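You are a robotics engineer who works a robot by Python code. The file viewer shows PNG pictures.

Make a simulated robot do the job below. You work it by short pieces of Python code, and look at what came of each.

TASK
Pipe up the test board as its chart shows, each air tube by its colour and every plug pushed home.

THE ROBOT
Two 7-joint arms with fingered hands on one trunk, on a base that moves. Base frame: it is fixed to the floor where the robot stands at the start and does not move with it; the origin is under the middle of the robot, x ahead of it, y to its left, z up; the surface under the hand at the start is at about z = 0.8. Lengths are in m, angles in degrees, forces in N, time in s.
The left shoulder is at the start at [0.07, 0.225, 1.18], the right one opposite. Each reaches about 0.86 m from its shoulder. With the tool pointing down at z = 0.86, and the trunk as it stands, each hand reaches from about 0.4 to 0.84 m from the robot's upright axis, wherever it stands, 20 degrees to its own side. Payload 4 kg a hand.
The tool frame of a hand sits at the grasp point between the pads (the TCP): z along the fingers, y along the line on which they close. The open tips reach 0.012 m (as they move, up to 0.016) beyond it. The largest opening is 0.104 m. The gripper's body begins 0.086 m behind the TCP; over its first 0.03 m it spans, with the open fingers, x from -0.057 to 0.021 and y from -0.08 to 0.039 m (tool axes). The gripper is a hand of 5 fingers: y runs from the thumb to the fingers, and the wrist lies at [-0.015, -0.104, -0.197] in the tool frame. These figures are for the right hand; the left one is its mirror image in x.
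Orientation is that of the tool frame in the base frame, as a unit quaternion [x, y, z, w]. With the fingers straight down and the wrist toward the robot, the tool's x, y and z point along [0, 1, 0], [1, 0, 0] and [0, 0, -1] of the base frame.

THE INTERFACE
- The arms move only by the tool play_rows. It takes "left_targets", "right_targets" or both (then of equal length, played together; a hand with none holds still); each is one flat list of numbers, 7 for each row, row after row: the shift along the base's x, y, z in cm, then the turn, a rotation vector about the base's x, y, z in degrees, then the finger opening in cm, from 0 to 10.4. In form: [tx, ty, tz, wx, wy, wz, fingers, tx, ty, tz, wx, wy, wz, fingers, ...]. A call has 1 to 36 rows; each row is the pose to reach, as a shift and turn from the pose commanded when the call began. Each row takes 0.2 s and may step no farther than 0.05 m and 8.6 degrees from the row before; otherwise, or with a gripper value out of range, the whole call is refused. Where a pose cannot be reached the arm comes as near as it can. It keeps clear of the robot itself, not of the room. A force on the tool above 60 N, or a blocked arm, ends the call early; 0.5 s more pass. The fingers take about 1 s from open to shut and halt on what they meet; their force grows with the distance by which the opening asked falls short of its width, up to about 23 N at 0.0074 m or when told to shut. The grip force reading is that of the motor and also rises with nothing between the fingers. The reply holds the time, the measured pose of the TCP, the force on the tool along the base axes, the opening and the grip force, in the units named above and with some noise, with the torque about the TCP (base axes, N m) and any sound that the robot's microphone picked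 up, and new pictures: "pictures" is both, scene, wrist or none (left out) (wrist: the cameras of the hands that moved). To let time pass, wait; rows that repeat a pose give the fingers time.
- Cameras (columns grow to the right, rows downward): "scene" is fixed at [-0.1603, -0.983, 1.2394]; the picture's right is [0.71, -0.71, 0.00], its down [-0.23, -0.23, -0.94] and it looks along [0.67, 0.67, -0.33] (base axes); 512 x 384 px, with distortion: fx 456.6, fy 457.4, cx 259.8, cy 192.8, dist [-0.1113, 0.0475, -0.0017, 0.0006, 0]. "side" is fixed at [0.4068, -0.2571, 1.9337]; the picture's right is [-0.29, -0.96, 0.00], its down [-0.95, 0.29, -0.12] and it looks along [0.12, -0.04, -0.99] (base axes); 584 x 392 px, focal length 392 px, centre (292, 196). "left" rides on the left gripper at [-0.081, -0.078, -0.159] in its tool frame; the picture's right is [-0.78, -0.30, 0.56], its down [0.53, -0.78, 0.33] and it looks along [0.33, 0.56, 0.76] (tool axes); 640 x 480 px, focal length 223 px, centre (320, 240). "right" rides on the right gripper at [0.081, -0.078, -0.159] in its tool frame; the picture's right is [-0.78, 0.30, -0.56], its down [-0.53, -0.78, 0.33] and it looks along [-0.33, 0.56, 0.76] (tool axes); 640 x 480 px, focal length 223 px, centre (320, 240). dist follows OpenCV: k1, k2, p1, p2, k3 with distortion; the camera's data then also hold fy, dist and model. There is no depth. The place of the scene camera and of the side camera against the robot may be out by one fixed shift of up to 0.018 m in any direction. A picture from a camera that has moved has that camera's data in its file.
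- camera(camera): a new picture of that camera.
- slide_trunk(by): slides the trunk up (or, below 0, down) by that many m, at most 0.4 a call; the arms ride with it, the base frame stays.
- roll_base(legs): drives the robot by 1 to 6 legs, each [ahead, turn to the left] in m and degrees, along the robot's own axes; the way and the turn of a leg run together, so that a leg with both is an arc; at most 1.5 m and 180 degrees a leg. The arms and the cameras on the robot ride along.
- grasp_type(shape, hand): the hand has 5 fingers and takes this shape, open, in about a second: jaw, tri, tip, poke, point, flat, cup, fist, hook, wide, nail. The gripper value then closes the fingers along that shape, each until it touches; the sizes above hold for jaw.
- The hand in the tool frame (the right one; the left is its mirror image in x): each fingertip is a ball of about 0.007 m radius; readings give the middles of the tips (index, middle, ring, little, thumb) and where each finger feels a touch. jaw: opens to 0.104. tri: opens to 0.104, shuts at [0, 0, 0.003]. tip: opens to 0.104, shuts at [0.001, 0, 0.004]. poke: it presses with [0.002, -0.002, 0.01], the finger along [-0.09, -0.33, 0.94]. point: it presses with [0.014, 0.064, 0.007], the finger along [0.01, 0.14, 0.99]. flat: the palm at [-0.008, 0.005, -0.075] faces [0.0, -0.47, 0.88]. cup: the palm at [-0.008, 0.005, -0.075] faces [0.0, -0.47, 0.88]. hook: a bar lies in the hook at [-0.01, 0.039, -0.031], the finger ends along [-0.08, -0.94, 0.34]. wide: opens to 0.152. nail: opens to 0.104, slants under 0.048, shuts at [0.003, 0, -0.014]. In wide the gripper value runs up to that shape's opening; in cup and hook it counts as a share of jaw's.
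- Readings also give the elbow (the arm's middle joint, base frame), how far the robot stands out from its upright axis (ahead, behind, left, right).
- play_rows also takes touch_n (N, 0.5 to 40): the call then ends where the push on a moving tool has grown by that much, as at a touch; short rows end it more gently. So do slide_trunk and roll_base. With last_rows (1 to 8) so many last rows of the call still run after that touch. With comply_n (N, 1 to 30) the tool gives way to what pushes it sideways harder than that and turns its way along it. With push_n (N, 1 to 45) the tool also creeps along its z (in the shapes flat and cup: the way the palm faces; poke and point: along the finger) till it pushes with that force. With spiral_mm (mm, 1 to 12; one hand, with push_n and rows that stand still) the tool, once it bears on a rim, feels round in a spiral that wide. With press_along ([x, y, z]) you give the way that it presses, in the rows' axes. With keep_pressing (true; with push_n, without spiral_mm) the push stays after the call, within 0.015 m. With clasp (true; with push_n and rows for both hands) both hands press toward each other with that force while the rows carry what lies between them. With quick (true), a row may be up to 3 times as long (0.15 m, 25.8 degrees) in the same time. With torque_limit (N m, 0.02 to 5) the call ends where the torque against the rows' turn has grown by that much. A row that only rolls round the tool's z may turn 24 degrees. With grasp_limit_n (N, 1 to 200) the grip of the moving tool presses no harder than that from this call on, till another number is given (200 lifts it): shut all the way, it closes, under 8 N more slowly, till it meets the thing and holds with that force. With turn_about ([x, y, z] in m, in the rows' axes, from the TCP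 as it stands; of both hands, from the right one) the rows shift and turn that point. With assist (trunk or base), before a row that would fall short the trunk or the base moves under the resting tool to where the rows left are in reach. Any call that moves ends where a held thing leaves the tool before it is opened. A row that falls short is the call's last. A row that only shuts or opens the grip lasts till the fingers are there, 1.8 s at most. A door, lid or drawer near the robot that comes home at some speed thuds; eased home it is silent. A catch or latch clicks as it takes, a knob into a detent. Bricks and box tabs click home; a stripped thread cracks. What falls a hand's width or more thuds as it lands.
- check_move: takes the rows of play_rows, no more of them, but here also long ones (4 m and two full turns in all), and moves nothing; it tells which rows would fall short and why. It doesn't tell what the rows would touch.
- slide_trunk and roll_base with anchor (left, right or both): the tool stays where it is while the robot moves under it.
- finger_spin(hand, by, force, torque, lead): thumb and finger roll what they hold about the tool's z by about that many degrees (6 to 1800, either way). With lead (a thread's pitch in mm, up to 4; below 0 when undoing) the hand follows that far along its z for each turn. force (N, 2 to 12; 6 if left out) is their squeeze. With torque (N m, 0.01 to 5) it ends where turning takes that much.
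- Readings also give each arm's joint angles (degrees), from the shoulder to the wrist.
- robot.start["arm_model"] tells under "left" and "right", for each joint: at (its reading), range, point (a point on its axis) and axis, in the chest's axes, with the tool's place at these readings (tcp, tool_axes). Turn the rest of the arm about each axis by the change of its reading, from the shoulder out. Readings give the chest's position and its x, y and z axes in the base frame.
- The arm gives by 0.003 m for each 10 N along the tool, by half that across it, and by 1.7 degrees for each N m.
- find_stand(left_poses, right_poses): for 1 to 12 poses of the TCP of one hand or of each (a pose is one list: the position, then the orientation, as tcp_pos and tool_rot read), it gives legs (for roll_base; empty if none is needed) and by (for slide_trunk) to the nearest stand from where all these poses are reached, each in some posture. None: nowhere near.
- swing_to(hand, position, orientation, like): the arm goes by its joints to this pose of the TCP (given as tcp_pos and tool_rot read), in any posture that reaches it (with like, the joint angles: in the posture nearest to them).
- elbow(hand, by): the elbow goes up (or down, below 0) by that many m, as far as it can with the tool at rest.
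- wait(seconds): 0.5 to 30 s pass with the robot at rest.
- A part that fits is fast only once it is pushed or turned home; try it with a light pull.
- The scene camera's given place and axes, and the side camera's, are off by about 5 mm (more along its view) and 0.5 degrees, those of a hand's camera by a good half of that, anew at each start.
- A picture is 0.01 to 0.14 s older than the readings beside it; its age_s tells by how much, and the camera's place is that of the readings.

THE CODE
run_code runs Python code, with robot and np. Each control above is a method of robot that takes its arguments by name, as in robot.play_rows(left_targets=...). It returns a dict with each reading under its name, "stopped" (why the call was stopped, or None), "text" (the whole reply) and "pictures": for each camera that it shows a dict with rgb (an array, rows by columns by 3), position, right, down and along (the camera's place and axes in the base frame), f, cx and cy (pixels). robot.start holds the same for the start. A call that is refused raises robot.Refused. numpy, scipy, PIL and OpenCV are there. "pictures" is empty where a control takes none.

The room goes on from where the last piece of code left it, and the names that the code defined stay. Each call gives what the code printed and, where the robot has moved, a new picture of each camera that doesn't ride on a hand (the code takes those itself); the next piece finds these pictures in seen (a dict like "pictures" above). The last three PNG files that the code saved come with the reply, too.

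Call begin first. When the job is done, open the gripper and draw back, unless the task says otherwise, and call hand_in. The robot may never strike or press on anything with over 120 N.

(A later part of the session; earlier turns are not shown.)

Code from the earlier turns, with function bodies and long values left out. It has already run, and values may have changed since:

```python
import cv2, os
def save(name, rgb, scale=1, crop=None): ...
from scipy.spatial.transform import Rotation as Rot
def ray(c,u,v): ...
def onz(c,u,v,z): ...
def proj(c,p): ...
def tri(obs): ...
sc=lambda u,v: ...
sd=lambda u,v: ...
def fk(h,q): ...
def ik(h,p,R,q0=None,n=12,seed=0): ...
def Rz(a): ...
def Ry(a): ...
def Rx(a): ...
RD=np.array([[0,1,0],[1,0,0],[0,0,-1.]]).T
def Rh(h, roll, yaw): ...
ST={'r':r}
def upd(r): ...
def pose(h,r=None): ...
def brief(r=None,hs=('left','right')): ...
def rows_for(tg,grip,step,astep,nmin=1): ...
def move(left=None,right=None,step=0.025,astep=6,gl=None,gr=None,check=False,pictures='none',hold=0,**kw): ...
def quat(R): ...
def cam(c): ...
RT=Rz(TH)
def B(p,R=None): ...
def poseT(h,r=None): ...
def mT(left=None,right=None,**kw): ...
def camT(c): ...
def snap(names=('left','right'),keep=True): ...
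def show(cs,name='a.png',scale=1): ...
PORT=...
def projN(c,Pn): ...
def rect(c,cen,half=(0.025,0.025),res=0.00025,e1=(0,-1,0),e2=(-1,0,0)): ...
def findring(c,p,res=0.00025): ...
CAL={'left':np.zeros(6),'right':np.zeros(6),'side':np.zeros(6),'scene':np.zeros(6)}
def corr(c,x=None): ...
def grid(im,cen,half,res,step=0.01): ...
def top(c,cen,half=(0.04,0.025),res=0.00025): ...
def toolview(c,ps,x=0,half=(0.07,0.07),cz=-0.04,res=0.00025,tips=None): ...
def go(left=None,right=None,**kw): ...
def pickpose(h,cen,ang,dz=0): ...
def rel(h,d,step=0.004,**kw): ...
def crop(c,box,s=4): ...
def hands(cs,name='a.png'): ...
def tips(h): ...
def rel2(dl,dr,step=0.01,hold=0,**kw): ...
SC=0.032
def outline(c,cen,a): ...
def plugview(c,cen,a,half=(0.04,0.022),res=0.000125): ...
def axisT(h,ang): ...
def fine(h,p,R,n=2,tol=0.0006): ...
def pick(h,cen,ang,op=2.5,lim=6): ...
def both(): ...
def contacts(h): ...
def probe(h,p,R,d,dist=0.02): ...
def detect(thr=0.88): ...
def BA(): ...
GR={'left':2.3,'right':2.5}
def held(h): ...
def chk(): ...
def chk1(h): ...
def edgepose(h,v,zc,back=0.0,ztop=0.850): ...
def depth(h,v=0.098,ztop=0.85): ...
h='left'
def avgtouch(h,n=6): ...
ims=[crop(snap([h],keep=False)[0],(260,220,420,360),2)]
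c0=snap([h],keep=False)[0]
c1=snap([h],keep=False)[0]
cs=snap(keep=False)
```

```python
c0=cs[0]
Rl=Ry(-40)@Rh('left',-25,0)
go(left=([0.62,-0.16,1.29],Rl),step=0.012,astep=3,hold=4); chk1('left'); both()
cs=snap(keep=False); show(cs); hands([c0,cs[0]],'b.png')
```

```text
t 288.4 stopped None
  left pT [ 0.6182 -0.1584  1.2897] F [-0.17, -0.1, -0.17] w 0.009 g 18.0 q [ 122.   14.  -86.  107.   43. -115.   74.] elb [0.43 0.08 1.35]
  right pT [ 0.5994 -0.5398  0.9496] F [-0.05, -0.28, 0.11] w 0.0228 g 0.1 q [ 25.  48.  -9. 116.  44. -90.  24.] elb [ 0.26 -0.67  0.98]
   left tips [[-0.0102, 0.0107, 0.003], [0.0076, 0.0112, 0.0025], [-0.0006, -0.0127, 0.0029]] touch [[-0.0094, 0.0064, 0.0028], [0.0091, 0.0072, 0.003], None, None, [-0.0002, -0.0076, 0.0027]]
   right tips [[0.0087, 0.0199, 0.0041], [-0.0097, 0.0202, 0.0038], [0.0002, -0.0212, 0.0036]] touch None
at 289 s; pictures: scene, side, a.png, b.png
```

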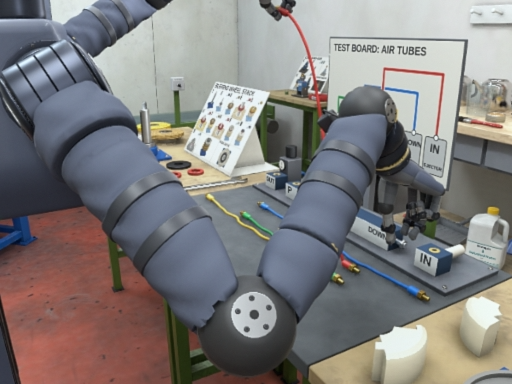

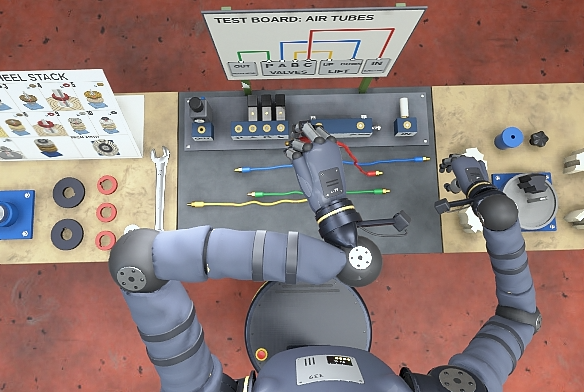

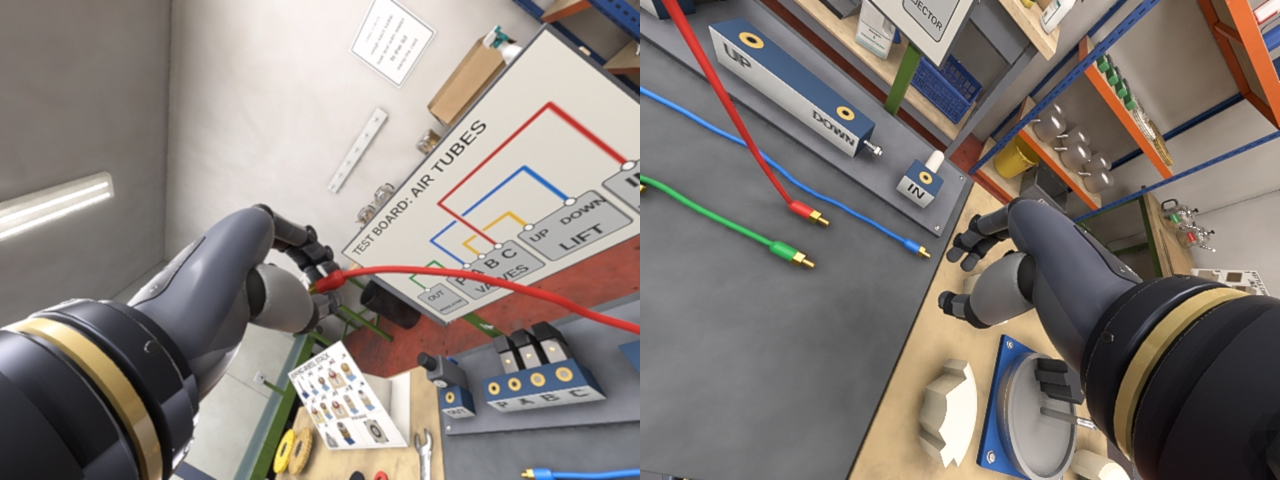

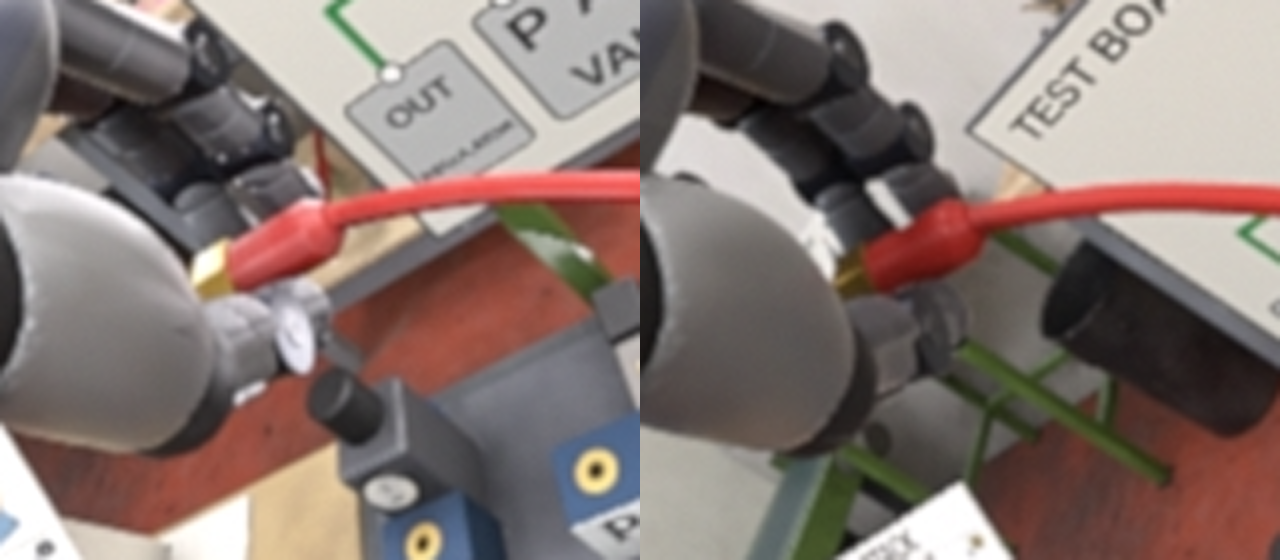

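```python
Rl=Rx(20)@Ry(-65)@RD
go(left=([0.63,-0.24,1.365],Rl),step=0.008,astep=3,hold=4); chk1('left'); both()
cs=snap(keep=False); show(cs)
```

```text
t 295.3 stopped None
  left pT [ 0.6289 -0.2398  1.3652] F [0.17, -0.15, -0.43] w 0.0089 g 18.4 q [129.  15. -93. 110.  26. -90.  76.] elb [0.41 0.09 1.38]
  right pT [ 0.5994 -0.5401  0.9496] F [0.12, -0.13, 0.16] w 0.0228 g 0.0 q [ 25.  48.  -9. 116.  44. -90.  24.] elb [ 0.26 -0.67  0.98]
   left tips [[-0.0091, 0.0117, 0.004], [0.0076, 0.0112, 0.0025], [-0.0023, -0.0131, 0.003]] touch [[-0.0092, 0.0064, 0.0035], [0.0083, 0.0071, 0.003], None, None, [-0.0018, -0.0076, 0.0032]]
   right tips [[0.0087, 0.0199, 0.0041], [-0.0097, 0.0202, 0.0038], [0.0002, -0.0212, 0.0036]] touch None
at 296 s; pictures: scene, side, a.png
```

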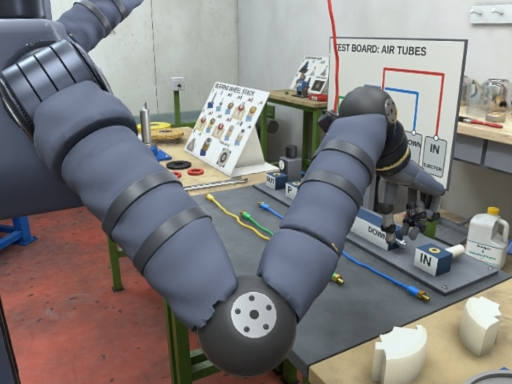

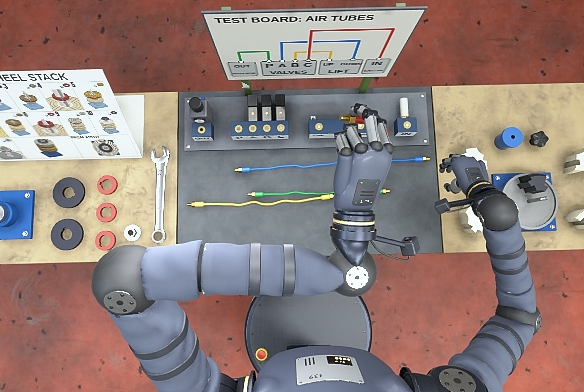

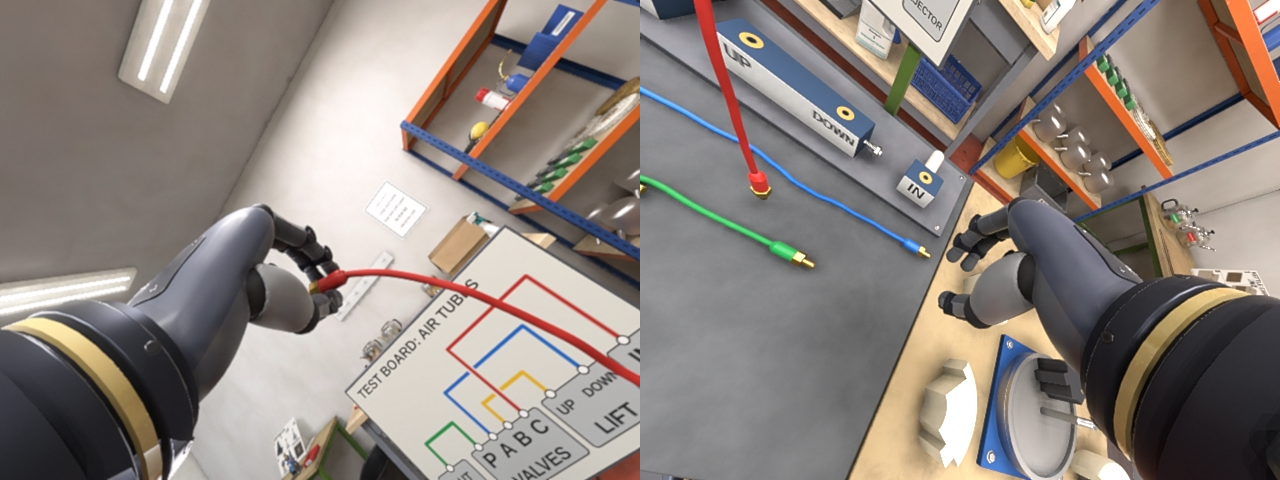

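```python
go(left=([0.65,-0.24,1.44],Rl),step=0.008,astep=3,hold=2); chk1('left')
GR['right']=3.2
go(right=([0.62,-0.50,0.93],Rh('right',45,30)),hold=2)
upd(robot.wait(seconds=3)); v1=snap(['right'],keep=False)[0]; upd(robot.wait(seconds=0.5)); v1b=snap(['right'],keep=False)[0]
RG=Rh('right',80,70)
go(right=([0.60,-0.42,0.92],RG),hold=3); v2=snap(['right'],keep=False)[0]; both()
show([v1,v1b,v2])
```

```text
t 311.0 stopped None
  left pT [ 0.6502 -0.2402  1.4386] F [-0.18, -0.17, -0.26] w 0.0088 g 17.5 q [132.  14. -90.  98.  31. -81.  67.] elb [0.39 0.08 1.4 ]
  right pT [ 0.5989 -0.4202  0.9187] F [-0.34, 0.2, 0.04] w 0.0324 g 0.2 q [-12.  13. -17. 124. -49. -47. 139.] elb [ 0.1  -0.49  0.86]
   left tips [[-0.0088, 0.0113, 0.004], [0.0076, 0.0112, 0.0025], [0.0005, -0.0136, 0.0028]] touch [[-0.0084, 0.0072, 0.0028], [0.0087, 0.0081, 0.0033], None, None, [-0.0004, -0.0081, 0.0033]]
   right tips [[0.0086, 0.0228, 0.0043], [-0.0084, 0.0231, 0.0042], [-0.001, -0.024, 0.0037]] touch None
at 311 s; pictures: scene, side, a.png
```

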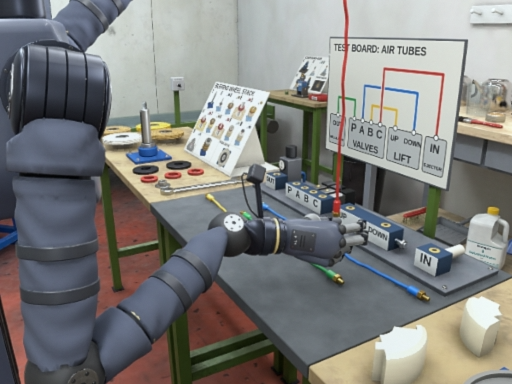

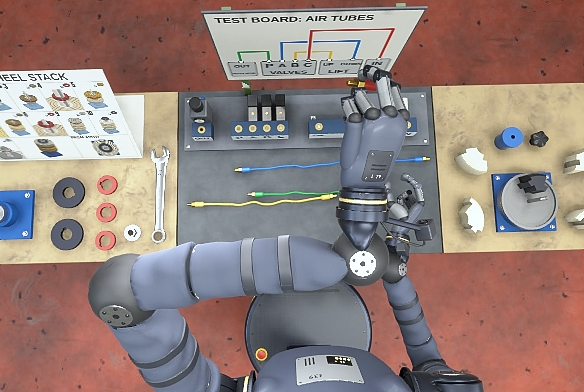

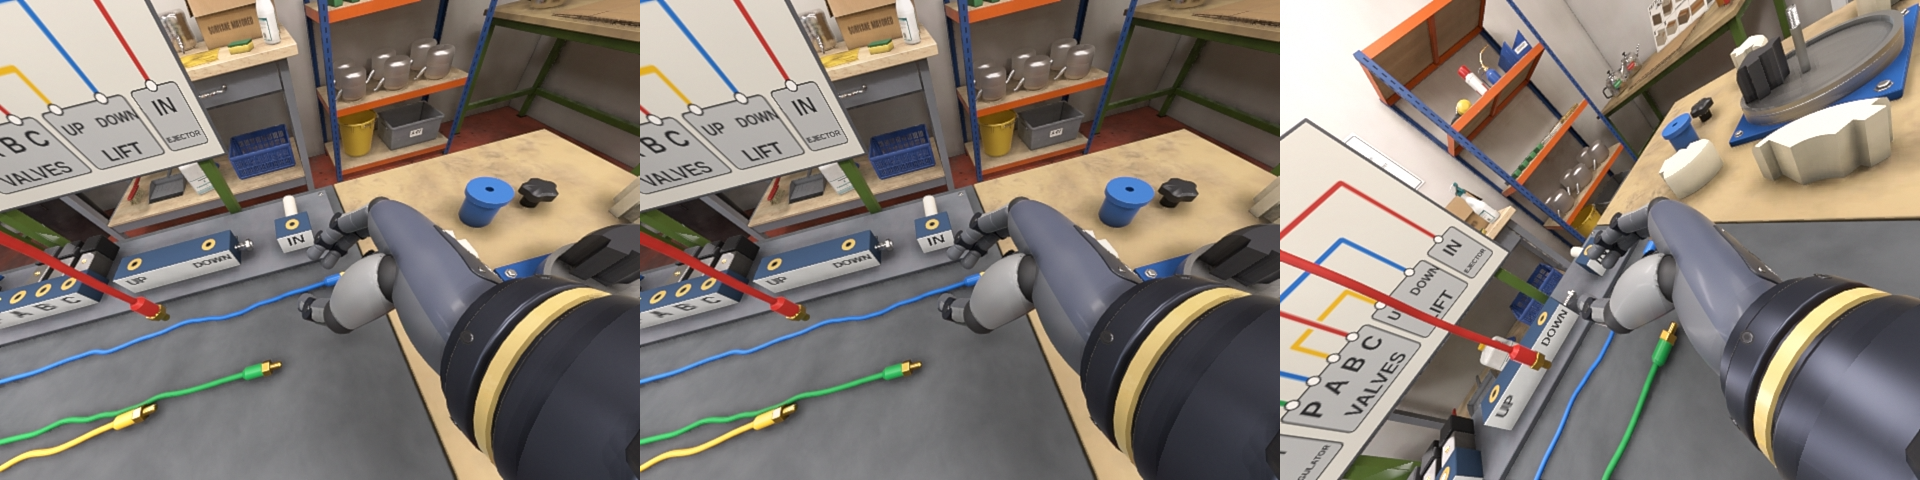

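```python
from scipy.optimize import minimize
SEG=[(0,0.0028,0.0125,0.003,2),(0.0125,0.0078,0.0215,0.0078,2),(0.0215,0.007,0.043,0.007,1),(0.043,0.007,0.047,0.003,1),(0.047,0.003,0.052,0.003,1)]
ANG=np.linspace(0,2*np.pi,20,endpoint=False)
def basis(a):
    e1=np.cross(a,[1,0,0]) if abs(a[0])<0.8 else np.cross(a,[0,1,0]); e1/=np.linalg.norm(e1); return e1,np.cross(a,e1)
def polys(c,cen,a):
    e1,e2=basis(a); circ=np.cos(ANG)[:,None]*e1+np.sin(ANG)[:,None]*e2; out=[]
    for s0,r0,s1,r1,k in SEG:
        Pn=np.vstack([cen+a*(SC-s0)+circ*r0,cen+a*(SC-s1)+circ*r1]); out.append((projN(c,Pn),k))
    if (c['position']-cen)@a>0: out=out[::-1]
    return out
def render(c,cen,a,o,n,S):
    im=np.zeros((n*S,n*S),np.uint8)
    for uv,k in polys(c,cen,a):
        p=((uv-o+0.5)*S-0.5).astype(np.float32); hull=cv2.convexHull(p)
        cv2.fillConvexPoly(im,np.round(hull*16).astype(np.int32),int(k),cv2.LINE_8,4)
    f=lambda k: cv2.GaussianBlur(cv2.resize((im==k).astype(np.float32),(n,n),interpolation=cv2.INTER_AREA),(0,0),0.6)
    return f(1),f(2)
def classes(rgb,col):
    f=rgb.astype(np.float32); R,G,Bl=f[...,0],f[...,1],f[...,2]; sm=f.sum(-1)+40
    sg=lambda x,a,b: np.clip((x-a)/(b-a),0,1)
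    if col=='red': m=sg((R-G)/sm,0.08,0.24)
    elif col=='green': m=sg((G-R)/sm,0.03,0.19)*sg((G-Bl)/sm,0.0,0.08)
    elif col=='blue': m=sg((Bl-R)/sm,0.05,0.25)
    elif col=='yellow': m=sg((G-Bl)/sm,0.03,0.17)
    br=sg((G-Bl)/sm,0.03,0.12)*sg((R-G)/sm,-0.02,0.0)
    return m,br
def fitplug(views,cen,a,col,fixz=None,prior=None,wb=0.5,verbose=True):
    cen=np.array(cen,float); a=np.array(a,float); a/=np.linalg.norm(a); D=[]
    for c in views:
        c=corr(c); uv=proj(c,cen+a*0.008); n=int(2*0.04*c['f']/((cen-c['position'])@c['along'])*1.2); o=np.round(uv-n/2).astype(int)
        pad=cv2.copyMakeBorder(np.array(c['rgb']),n,n,n,n,cv2.BORDER_CONSTANT,value=0); roi=pad[o[1]+n:o[1]+2*n,o[0]+n:o[0]+2*n]
        D.append((c,o,n,roi,*classes(roi,col)))
    e1,e2=basis(a)
    def un(x):
        p=cen+x[:3]*0.001; b=a+e1*x[3]*0.03+e2*x[4]*0.03
        if fixz is not None: p=p.copy(); p[2]=fixz; b=b.copy(); b[2]=0
        return p,b/np.linalg.norm(b)
    def cost(x):
        p,b=un(x); J=0
        for c,o,n,roi,m,br in D:
            r1,r2=render(c,p,b,o,n,4); sc=(60/n)**2
            if col=='yellow': t=r1+r2; J+=sc*(t*t-2*t*m).sum()
            else: J+=sc*((r1*r1-2*r1*m).sum()+wb*(r2*r2-2*r2*br).sum())
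        return J+(prior(p,b) if prior else 0)
    x=np.zeros(5)
    for s in (3,1.2):
        R_=minimize(cost,x,method='Nelder-Mead',options=dict(initial_simplex=np.vstack([x,x+s*np.eye(5)]),xatol=0.03,fatol=0.02,maxfev=500)); x=R_.x
    p,b=un(x); tiles=[]
    for c,o,n,roi,m,br in D:
        S=400/n; im=cv2.resize(roi,(400,400),interpolation=cv2.INTER_CUBIC)
        for uv,k in polys(c,p,b)[:5]:
            cv2.polylines(im,[cv2.convexHull(((uv-o+0.5)*S-0.5).astype(np.float32)).astype(np.int32)],True,(255,255,255) if k==1 else (0,255,255),1)
        tiles.append(im)
    return p,b,np.hstack(tiles)
p0,e=tri([(corr(v1b),147,306),(corr(v2),242,356)]); print(p0,e)
p,a,im=fitplug([v1b,v2],p0,[0,0,-1],'red'); print(p,a); save('a.png',im)
```

```text
[ 0.6522 -0.3218  0.9091] [array([-1.3, -0.3]), array([ 1.2, -0.3])]
[ 0.6498 -0.3233  0.9115] [-0.0159 -0.0234 -0.9996]
at 311 s; pictures: a.png
```

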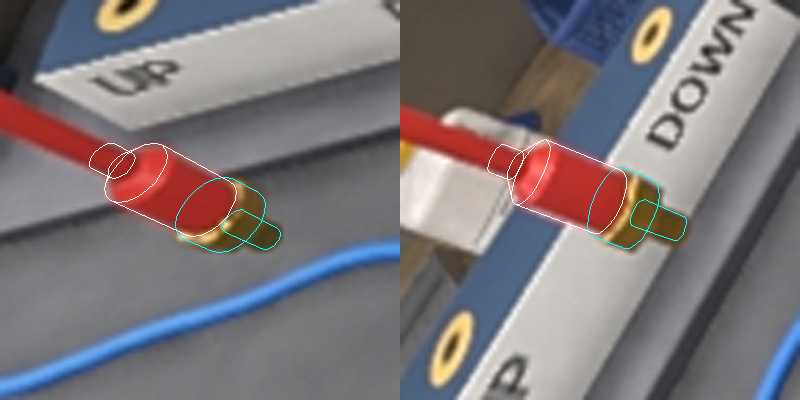

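```python
RG=Rh('right',82,65)
def grasp_pose(p,a,R,back=0.0,zc=0.0008): return np.array(p)+np.array(a)*0.001-R@np.array([0,-0.0005,zc+back]),R
go(right=grasp_pose(p,a,RG,0.05),hold=3,step=0.015); v3=snap(['right'],keep=False)[0]
p,a,im=fitplug([v1b,v2,v3],p,a,'red'); print(p,a); save('a.png',im)
go(right=grasp_pose(p,a,RG,0.0),hold=2,step=0.006); fine('right',*grasp_pose(p,a,RG,0.0)); both()
v4=snap(['right'],keep=False)[0]
pp,RR=poseT('right'); print(RR.T@(p-pp))
save('b.png',np.hstack([crop(v4,(220,220,380,360))[:353],plugview(v4,p,a)]))
```

```text
[ 0.6493 -0.3238  0.9123] [-0.019  -0.0186 -0.9996]
t 316.9 stopped None
  left pT [ 0.6508 -0.2413  1.4378] F [-0.13, -0.23, -0.24] w 0.0087 g 18.0 q [132.  14. -90.  98.  31. -81.  67.] elb [0.4  0.08 1.4 ]
  right pT [ 0.6492 -0.3251  0.9101] F [0.31, -0.18, 0.01] w 0.0324 g 0.2 q [ -0.   8. -28. 112. -57. -48. 144.] elb [ 0.16 -0.46  0.85]
   left tips [[-0.0088, 0.0113, 0.004], [0.0076, 0.0112, 0.0025], [0.0005, -0.0136, 0.0028]] touch [[-0.0086, 0.0075, 0.0029], [0.0086, 0.0069, 0.0028], None, None, [-0.0003, -0.0081, 0.002]]
   right tips [[0.0086, 0.0228, 0.0043], [-0.0084, 0.0231, 0.0042], [-0.001, -0.024, 0.0037]] touch None
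[ 0.0023 -0.0011  0.0003]
at 317 s; pictures: scene, side, a.png, b.png
```

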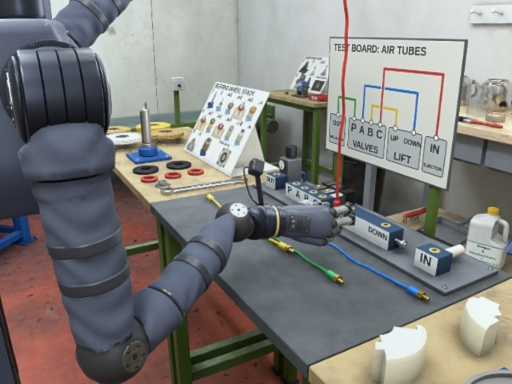

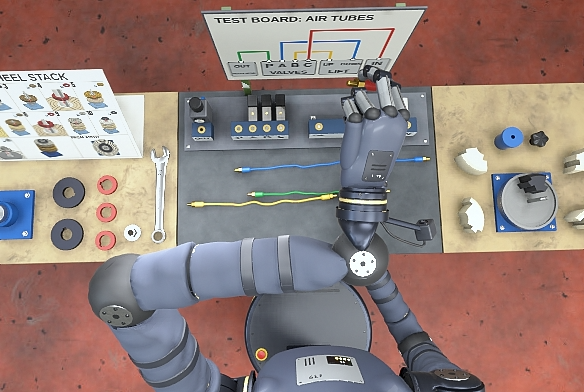

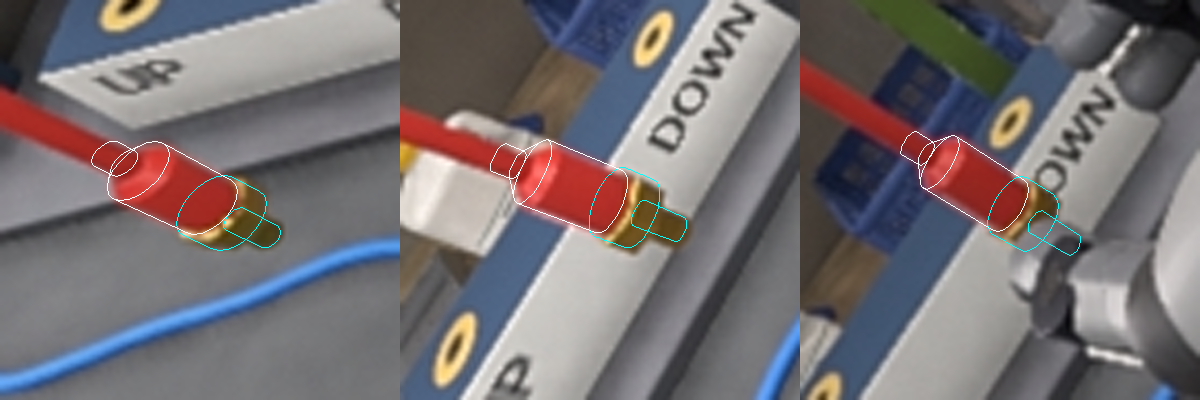

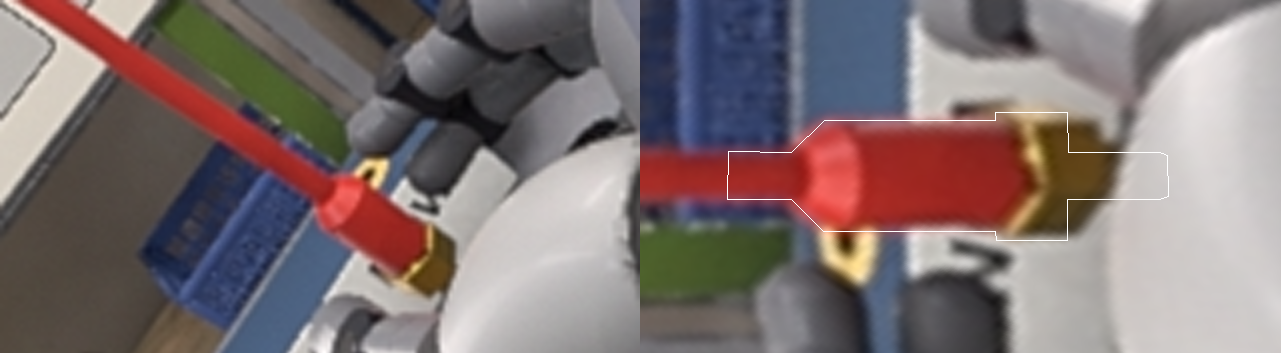

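```python
h='right'
rel(h,[0,0,0.0015],hold=2); brief(hs=[h])
r=rel(h,[0,0,0],hold=2,g=0.0,grasp_limit_n=5); brief(hs=[h]); tips(h); c0=snap([h],keep=False)[0]
r=rel(h,[0,0,0],hold=4,grasp_limit_n=12); brief(hs=[h]); tips(h)
r=rel(h,[0,0,0],hold=4,grasp_limit_n=18); brief(hs=[h]); tips(h); print(avgtouch(h,4)); c1=snap([h],keep=False)[0]
hands([c0,c1])
```

```text
t 317.6 stopped None
  right pT [ 0.6477 -0.3249  0.911 ] F [-0.24, -0.34, -0.03] w 0.0324 g 0.0 q [ -0.   8. -28. 112. -56. -48. 144.] elb [ 0.16 -0.46  0.85]
t 319.7 stopped None
  right pT [ 0.6477 -0.3249  0.9109] F [-0.04, -0.05, -0.01] w 0.0073 g 5.3 q [ -0.   8. -28. 112. -56. -48. 144.] elb [ 0.16 -0.46  0.85]
   right tips [[0.0099, 0.0097, 0.005], [-0.0087, 0.0113, 0.0039], [0.0004, -0.0154, 0.0034]] touch [[0.0096, 0.0046, 0.0051], [-0.0099, 0.0049, 0.0036], None, None, [-0.0001, -0.0103, 0.0045]]
t 320.8 stopped None
  right pT [ 0.6477 -0.3249  0.911 ] F [-0.08, 0.15, -0.09] w 0.0081 g 11.5 q [ -0.   8. -28. 112. -56. -48. 144.] elb [ 0.16 -0.46  0.85]
   right tips [[0.0083, 0.0101, 0.0034], [-0.0089, 0.0099, 0.0041], [0.0, -0.0144, 0.0031]] touch [[0.0088, 0.0049, 0.0035], [-0.0084, 0.0063, 0.004], None, None, [-0.0001, -0.0101, 0.0029]]
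t 321.9 stopped None
  right pT [ 0.6477 -0.325   0.9109] F [0.17, -0.12, -0.25] w 0.0065 g 17.9 q [ -0.   8. -28. 112. -56. -48. 144.] elb [ 0.16 -0.46  0.85]
   right tips [[0.0093, 0.0091, 0.0052], [-0.0089, 0.0099, 0.0041], [0.0, -0.0144, 0.0031]] touch [[0.0082, 0.0052, 0.0041], [-0.0082, 0.0042, 0.0045], None, None, [-0.0001, -0.0097, 0.003]]
[[ 0.009   0.0049  0.0042]
 [-0.0079  0.0046  0.0041]
 [ 0.     -0.01    0.0027]]
at 324 s; pictures: scene, side, a.png
```

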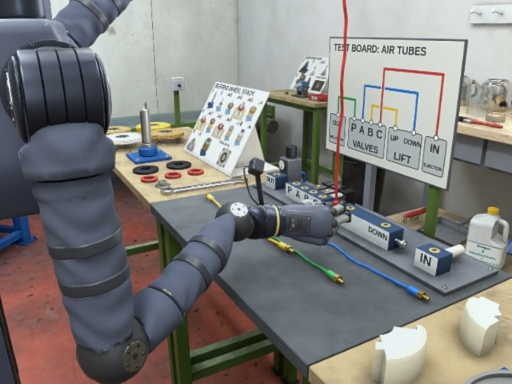

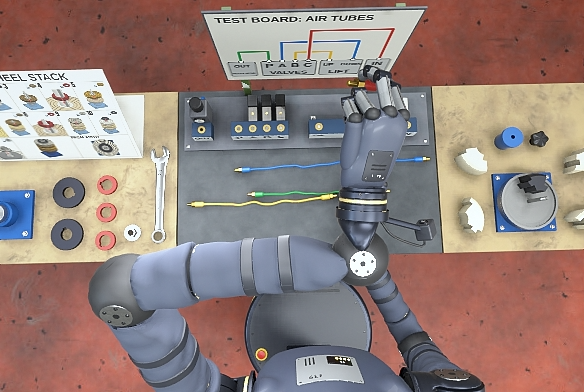

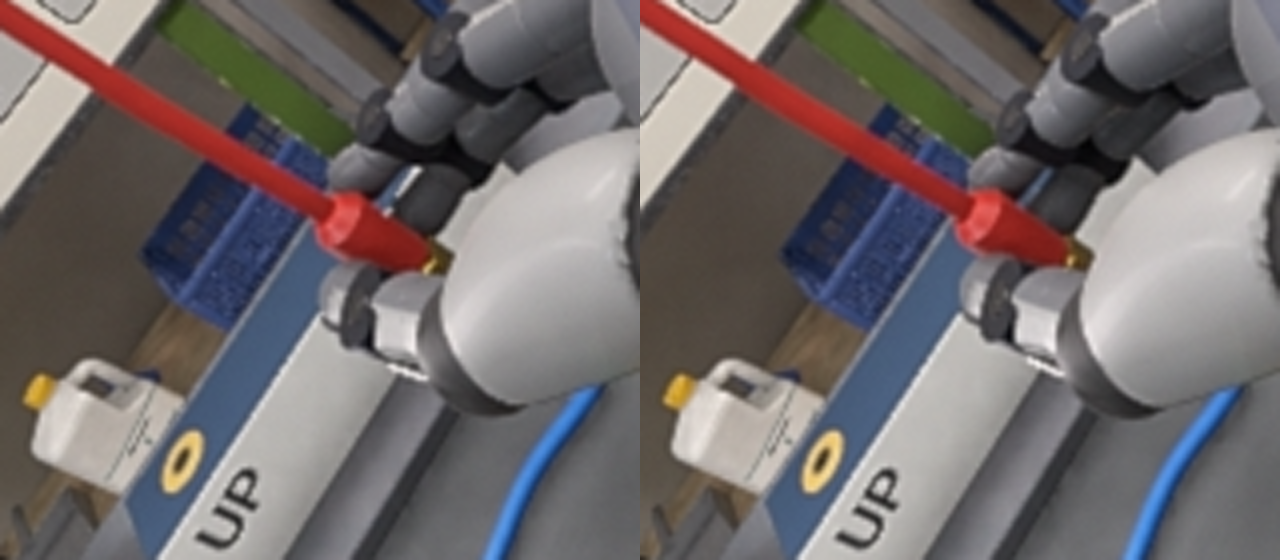

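```python
upd(robot.wait(seconds=8)); tips('right'); chk()
go(left=([0.66,-0.16,1.30],Rx(-10)@Ry(-65)@RD),right=([0.67,-0.40,0.94],Rh('right',82,68)),step=0.012,astep=3); chk()
go(left=([0.68,-0.10,1.13],Rx(-50)@Ry(-68)@RD),right=([0.69,-0.43,0.94],Rh('right',82,70)),step=0.012,astep=3,hold=2); chk(); both()
cs=snap(keep=False); show(cs)
```

```text
right tips [[0.0084, 0.0088, 0.0044], [-0.0095, 0.0103, 0.0043], [-0.0011, -0.0154, 0.0032]] touch [[0.008, 0.0058, 0.0035], [-0.0099, 0.0044, 0.0041], None, None, [-0.0015, -0.009, 0.0023]]
t 339.2 stopped None
  left pT [ 0.6815 -0.0994  1.1293] F [0.4, 0.17, -0.33] w 0.0087 g 18.7 q [  85.   36.  -98.  123.  -18. -101.  146.] elb [0.43 0.2  1.15]
  right pT [ 0.6901 -0.4305  0.9394] F [0.06, 0.08, -0.73] w 0.0071 g 17.7 q [  6.  18. -20. 112. -42. -49. 142.] elb [ 0.19 -0.52  0.86]
   left tips [[-0.0088, 0.0113, 0.004], [0.0076, 0.0112, 0.0025], [0.0005, -0.0136, 0.0028]] touch [[-0.0092, 0.0071, 0.0033], [0.0094, 0.0064, 0.0029], None, None, [0.0, -0.008, 0.0025]]
   right tips [[0.0084, 0.0088, 0.0044], [-0.0095, 0.0103, 0.0043], [-0.0011, -0.0154, 0.0032]] touch [[0.0085, 0.0049, 0.0041], [-0.01, 0.005, 0.004], None, None, [-0.0007, -0.0102, 0.0026]]
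at 339 s; pictures: scene, side, a.png
```

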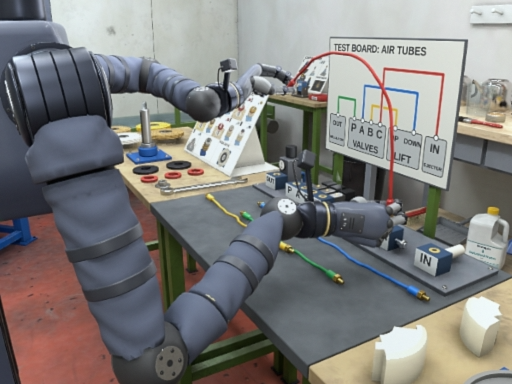

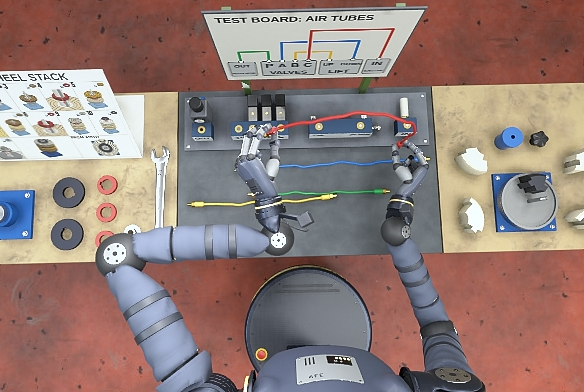

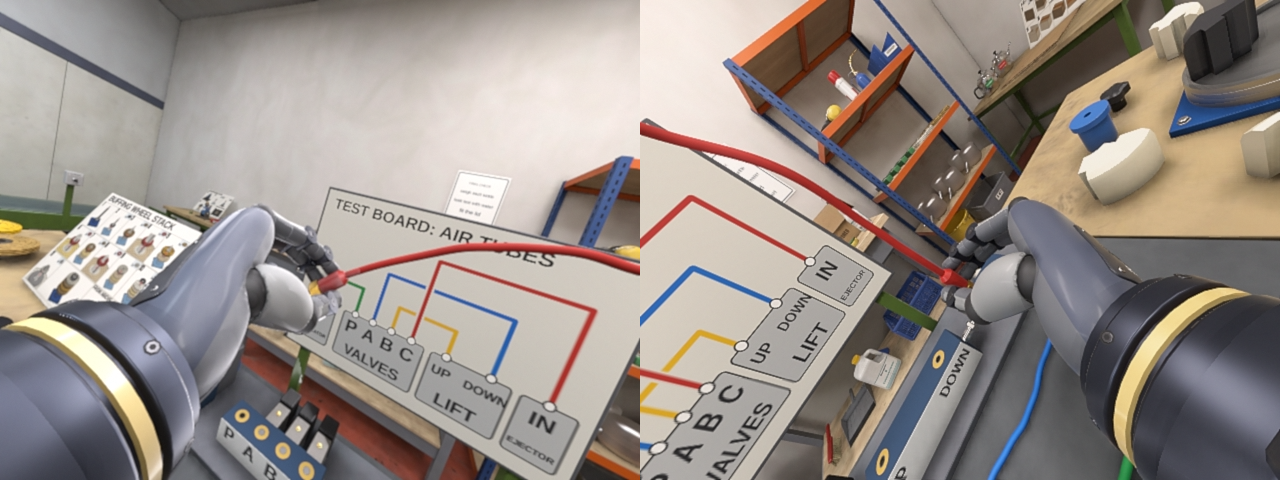

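```python
go(left=([0.70,-0.12,1.02],Rh('left',70,45)),right=([0.70,-0.38,0.96],Rh('right',82,55)),step=0.012,astep=3); chk()
go(left=([0.70,-0.15,0.96],Rh('left',83,40)),right=([0.70,-0.30,0.96],Rh('right',82,40)),step=0.012,astep=3,hold=3); chk(); both()
cs=snap(keep=False); show(cs)
def intool(c,ps):
    p,R=ps; c=corr(c); d=dict(c); d['name']='none'; d['position']=R.T@(c['position']-p)
    for k in ('right','down','along'): d[k]=R.T@c[k]
    return d
CAL['none']=np.zeros(6)
HV={h:[intool(c,poseT(h)) for c in cs] for h in ('left','right')}
INH={}; ims=[]
for h,s in (('left',1),('right',-1)):
    p,a,im=fitplug(HV[h],[0,-0.001,0.002],[s,0,0.1],'red',wb=1.0); INH[h]=(p,a); print(h,p,a,'tip',p+a*SC); ims.append(im)
save('b.png',np.vstack(ims),1.5)
```

```text
t 344.6 stopped None
  left pT [ 0.6995 -0.1502  0.9622] F [0.48, -0.13, -0.05] w 0.0087 g 17.6 q [ 35.  34. -60. 108. -30. -49. 162.] elb [0.33 0.19 0.95]
  right pT [ 0.6995 -0.3008  0.958 ] F [-0.16, -0.08, -0.34] w 0.007 g 17.8 q [ 18.  27. -34. 109. -16. -35. 132.] elb [ 0.25 -0.57  0.9 ]
   left tips [[-0.0088, 0.0113, 0.004], [0.0076, 0.0112, 0.0025], [0.0005, -0.0136, 0.0028]] touch [[-0.0092, 0.0068, 0.003], [0.0095, 0.0073, 0.0024], None, None, [0.0003, -0.0083, 0.0034]]
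   right tips [[0.0069, 0.0087, 0.004], [-0.0092, 0.0092, 0.0048], [-0.0011, -0.0154, 0.0032]] touch [[0.0069, 0.0051, 0.0047], [-0.01, 0.0052, 0.0038], None, None, [-0.0004, -0.0097, 0.003]]
left [-0.008  -0.0006  0.0003] [ 0.993   0.105  -0.0551] tip [ 0.0238  0.0028 -0.0015]
right [ 0.0016 -0.0034  0.0018] [-0.9864  0.0509  0.1564] tip [-0.03   -0.0018  0.0068]
at 345 s; pictures: scene, side, a.png, b.png
```

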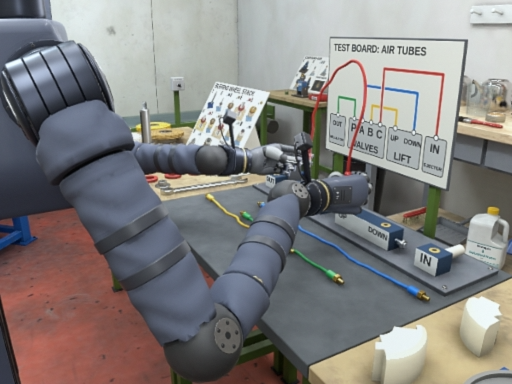

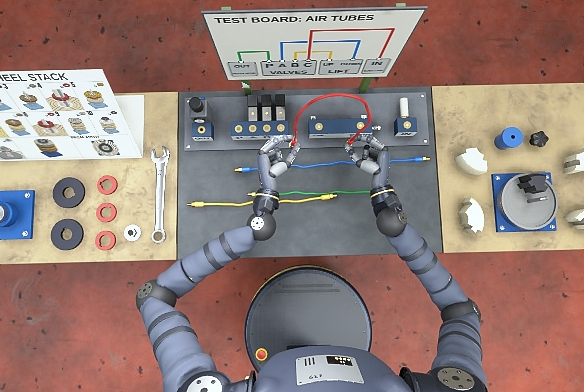

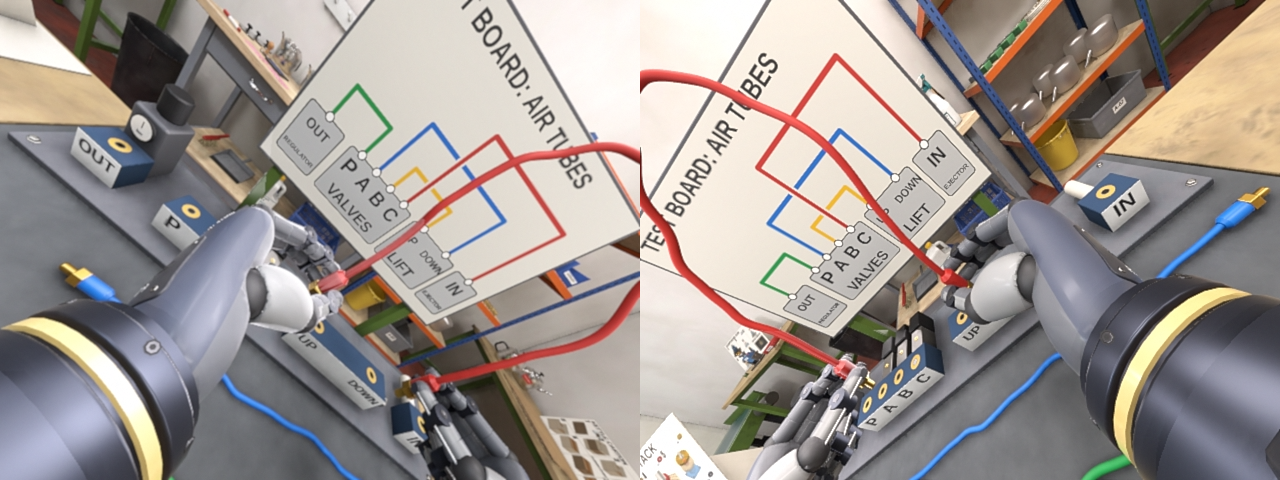

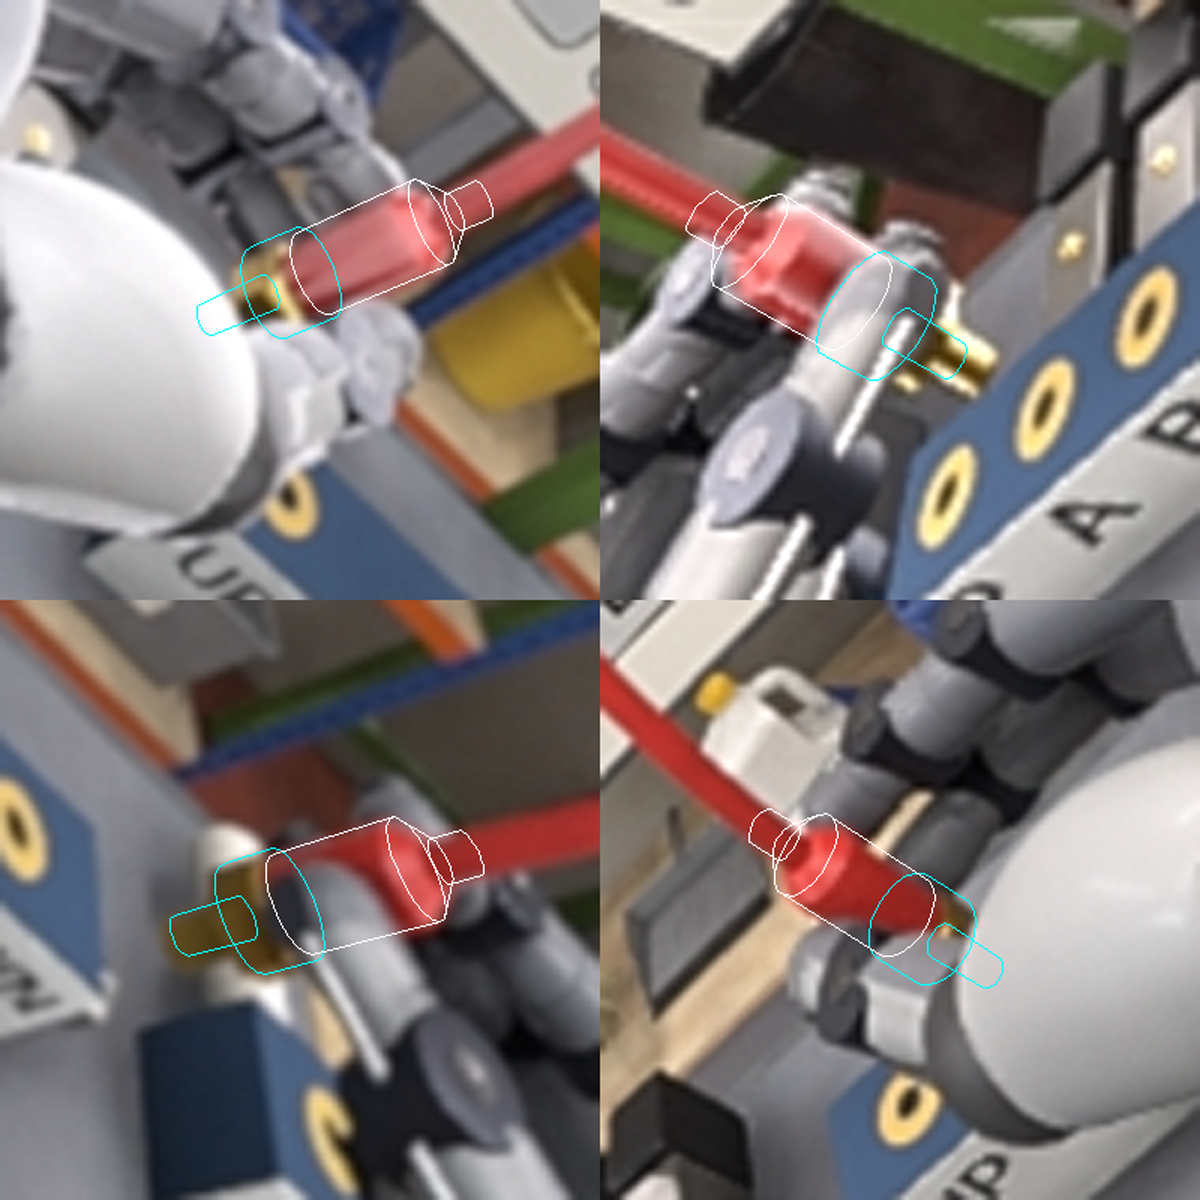

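```python
def align(R0,a):
    d=R0@a; t=np.array([0,0,-1.]); w=np.cross(d,t); s=np.linalg.norm(w)
    return Rot.from_rotvec(w/s*np.arcsin(s)).as_matrix()@R0 if s>1e-9 else R0
def tipT(h):
    p,R=poseT(h); c,a=INH[h]; return p+R@(c+a*SC)
def portpose(h,k,dz,yaw,off=(0,0)):
    c,a=INH[h]; R=align(Rh(h,82,yaw),a); return PORT[k]+[off[0],off[1],dz]-R@(c+a*SC),R
def rep(h,k):
    r=ST['r']; p,R=poseT(h); F=RT.T@np.array(r.get(h+'_mean force',r[h+'_wrist_force']))
    print(h,k,'tip-port mm',np.round((tipT(h)-PORT[k])*1000,1),'axis',np.round(R@INH[h][1],3),'F',np.round(F,1),'w',r[h+'_width'],'g',r[h+'_gripper_force'],'|',r['stopped'],[ln for ln in r['text'].split('\n') if ln.startswith('heard') or 'reach' in ln])
INH['right']=(np.array([0.0016,-0.0032,0.0018]),np.array([-0.9875,0.03,0.155])/np.linalg.norm([-0.9875,0.03,0.155]))
go(left=([0.72,-0.12,0.95],Rh('left',85,55)),right=portpose('right','IN',0.04,70),step=0.012,astep=3); chk()
go(right=portpose('right','IN',0.008,70),step=0.006,hold=2); fine('right',*portpose('right','IN',0.006,70),n=3); rep('right','IN'); both()
cs=snap(keep=False); show(cs); save('b.png',cam('scene')['rgb'],5,(330,180,480,300))
```

```text
right IN tip-port mm [ 0.6 -0.4  5.6] axis [ 0.    -0.002 -1.   ] F [-0.1  0.1 -0.7] w 0.006 g 17.7 | None []
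t 353.0 stopped None
  left pT [ 0.7203 -0.1196  0.948 ] F [0.01, 0.3, -0.2] w 0.0087 g 17.8 q [ 19.  18. -39. 103. -43. -50. 151.] elb [0.27 0.11 0.88]
  right pT [ 0.7701 -0.4833  0.8863] F [-0.04, 0.09, -0.67] w 0.006 g 17.7 q [ 15.  17. -15.  89. -42. -35. 148.] elb [ 0.25 -0.52  0.87]
   left tips [[-0.0088, 0.0113, 0.004], [0.0076, 0.0112, 0.0025], [0.0005, -0.0136, 0.0028]] touch [[-0.0091, 0.007, 0.0035], [0.0092, 0.0069, 0.0028], None, None, [0.0003, -0.0084, 0.0032]]
   right tips [[0.0069, 0.0087, 0.004], [-0.01, 0.01, 0.0033], [-0.0011, -0.0154, 0.0032]] touch [[0.0068, 0.0053, 0.003], [-0.0099, 0.0053, 0.0039], None, None, [-0.0005, -0.0097, 0.0028]]
at 353 s; pictures: scene, side, a.png, b.png
```

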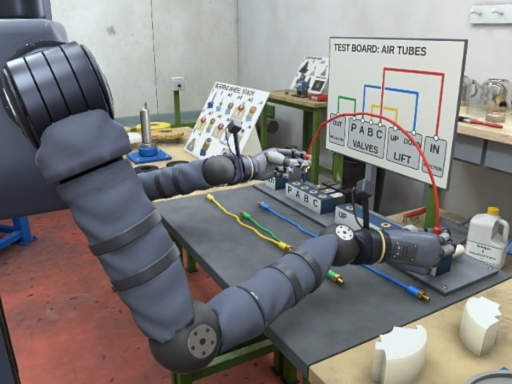

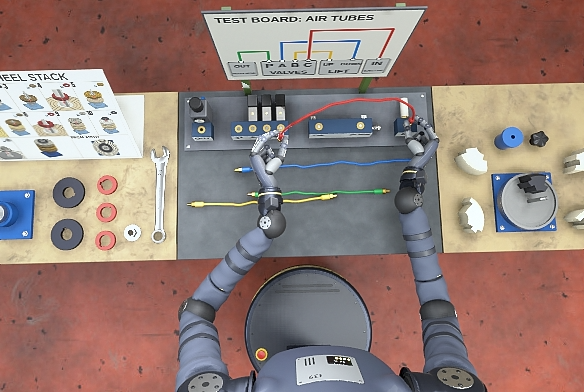

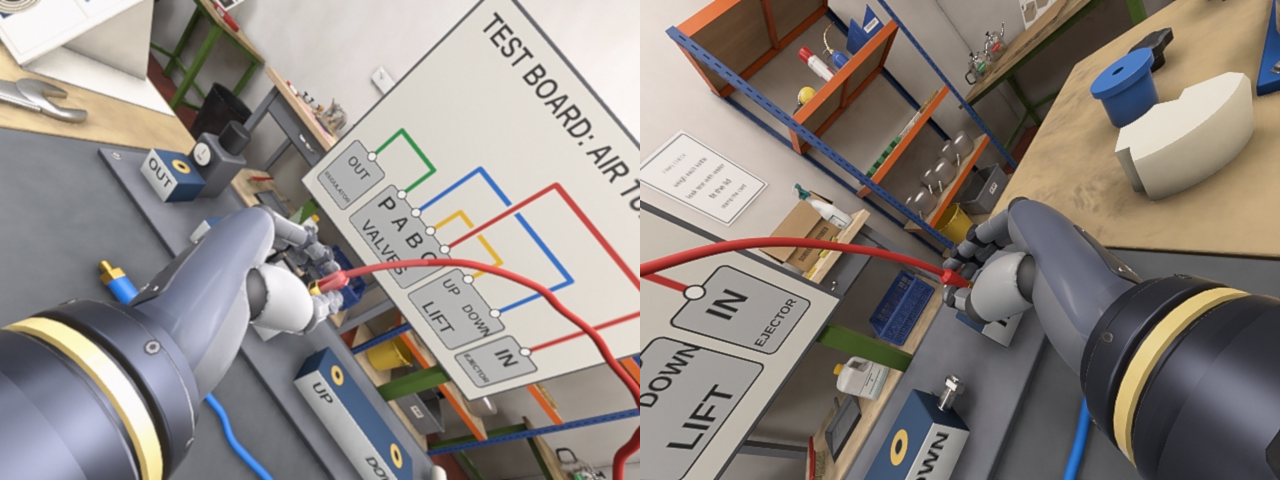

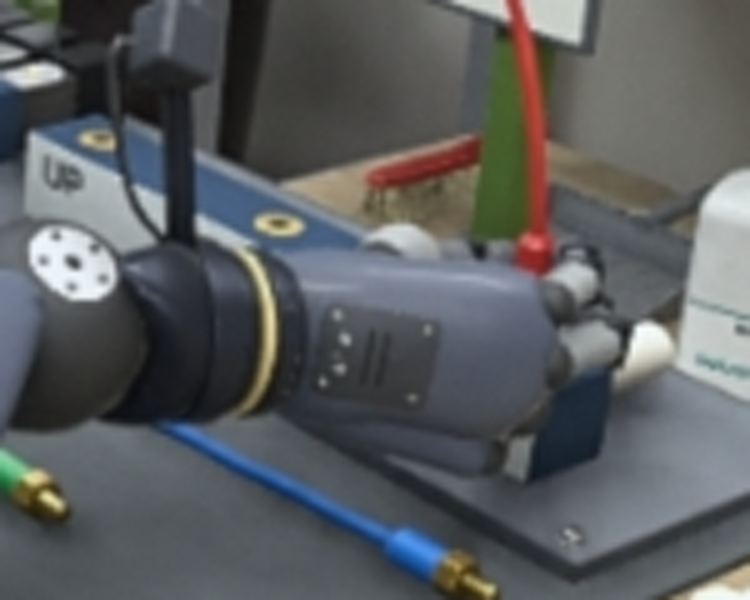

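```python
h='right';k='IN'
r=rel(h,[0,0,-0.014],step=0.0015,touch_n=2.5); rep(h,k); tips(h)
```

```text
right IN tip-port mm [-0.9 -0.1 -0.3] axis [ 0.001  0.001 -1.   ] F [ 0.9 -0.4  0.8] w 0.0059 g 18.1 | stopped in row 6 (right hand): the force on the tool changed by as much as was asked; the commanded pose now lies on the row's line, as far along as the tool got []
   right tips [[0.0084, 0.0092, 0.004], [-0.01, 0.01, 0.0033], [-0.0023, -0.0149, 0.0031]] touch [[0.0071, 0.0055, 0.0039], [-0.0105, 0.0058, 0.004], None, None, [-0.0021, -0.0097, 0.0028]]
at 355 s; pictures: scene, side
```

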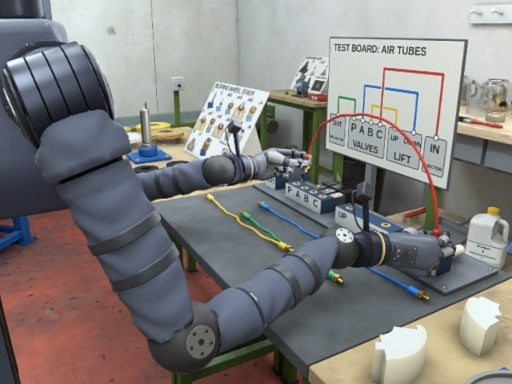

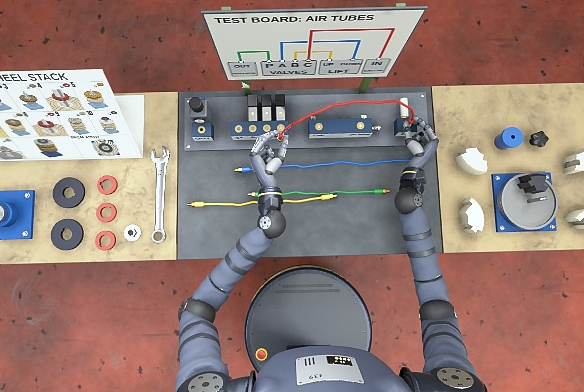

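```python
r=rel(h,[0,0,0],hold=4,push_n=12,spiral_mm=3,press_along=[0,0,-1]); rep(h,k); tips(h); print(r['text'].split('chest axes')[1])
hands(snap([h],keep=False))
```

```text
right IN tip-port mm [ 1.7 -0.7 -7.4] axis [ 0.008 -0.002 -1.   ] F [-0.6 -0.8  5.5] w 0.0073 g 17.5 | None []
   right tips [[0.0084, 0.0092, 0.004], [-0.0097, 0.0088, 0.0037], [-0.0014, -0.0149, 0.0036]] touch [[0.0079, 0.004, 0.0042], [-0.0096, 0.0048, 0.0045], None, None, [-0.001, -0.0098, 0.0019]]
: [[0.9623, -0.2722, 0.001], [0.2722, 0.9623, -0.0005], [-0.0008, 0.0007, 1.0]]
at 372 s; pictures: scene, side, a.png
```

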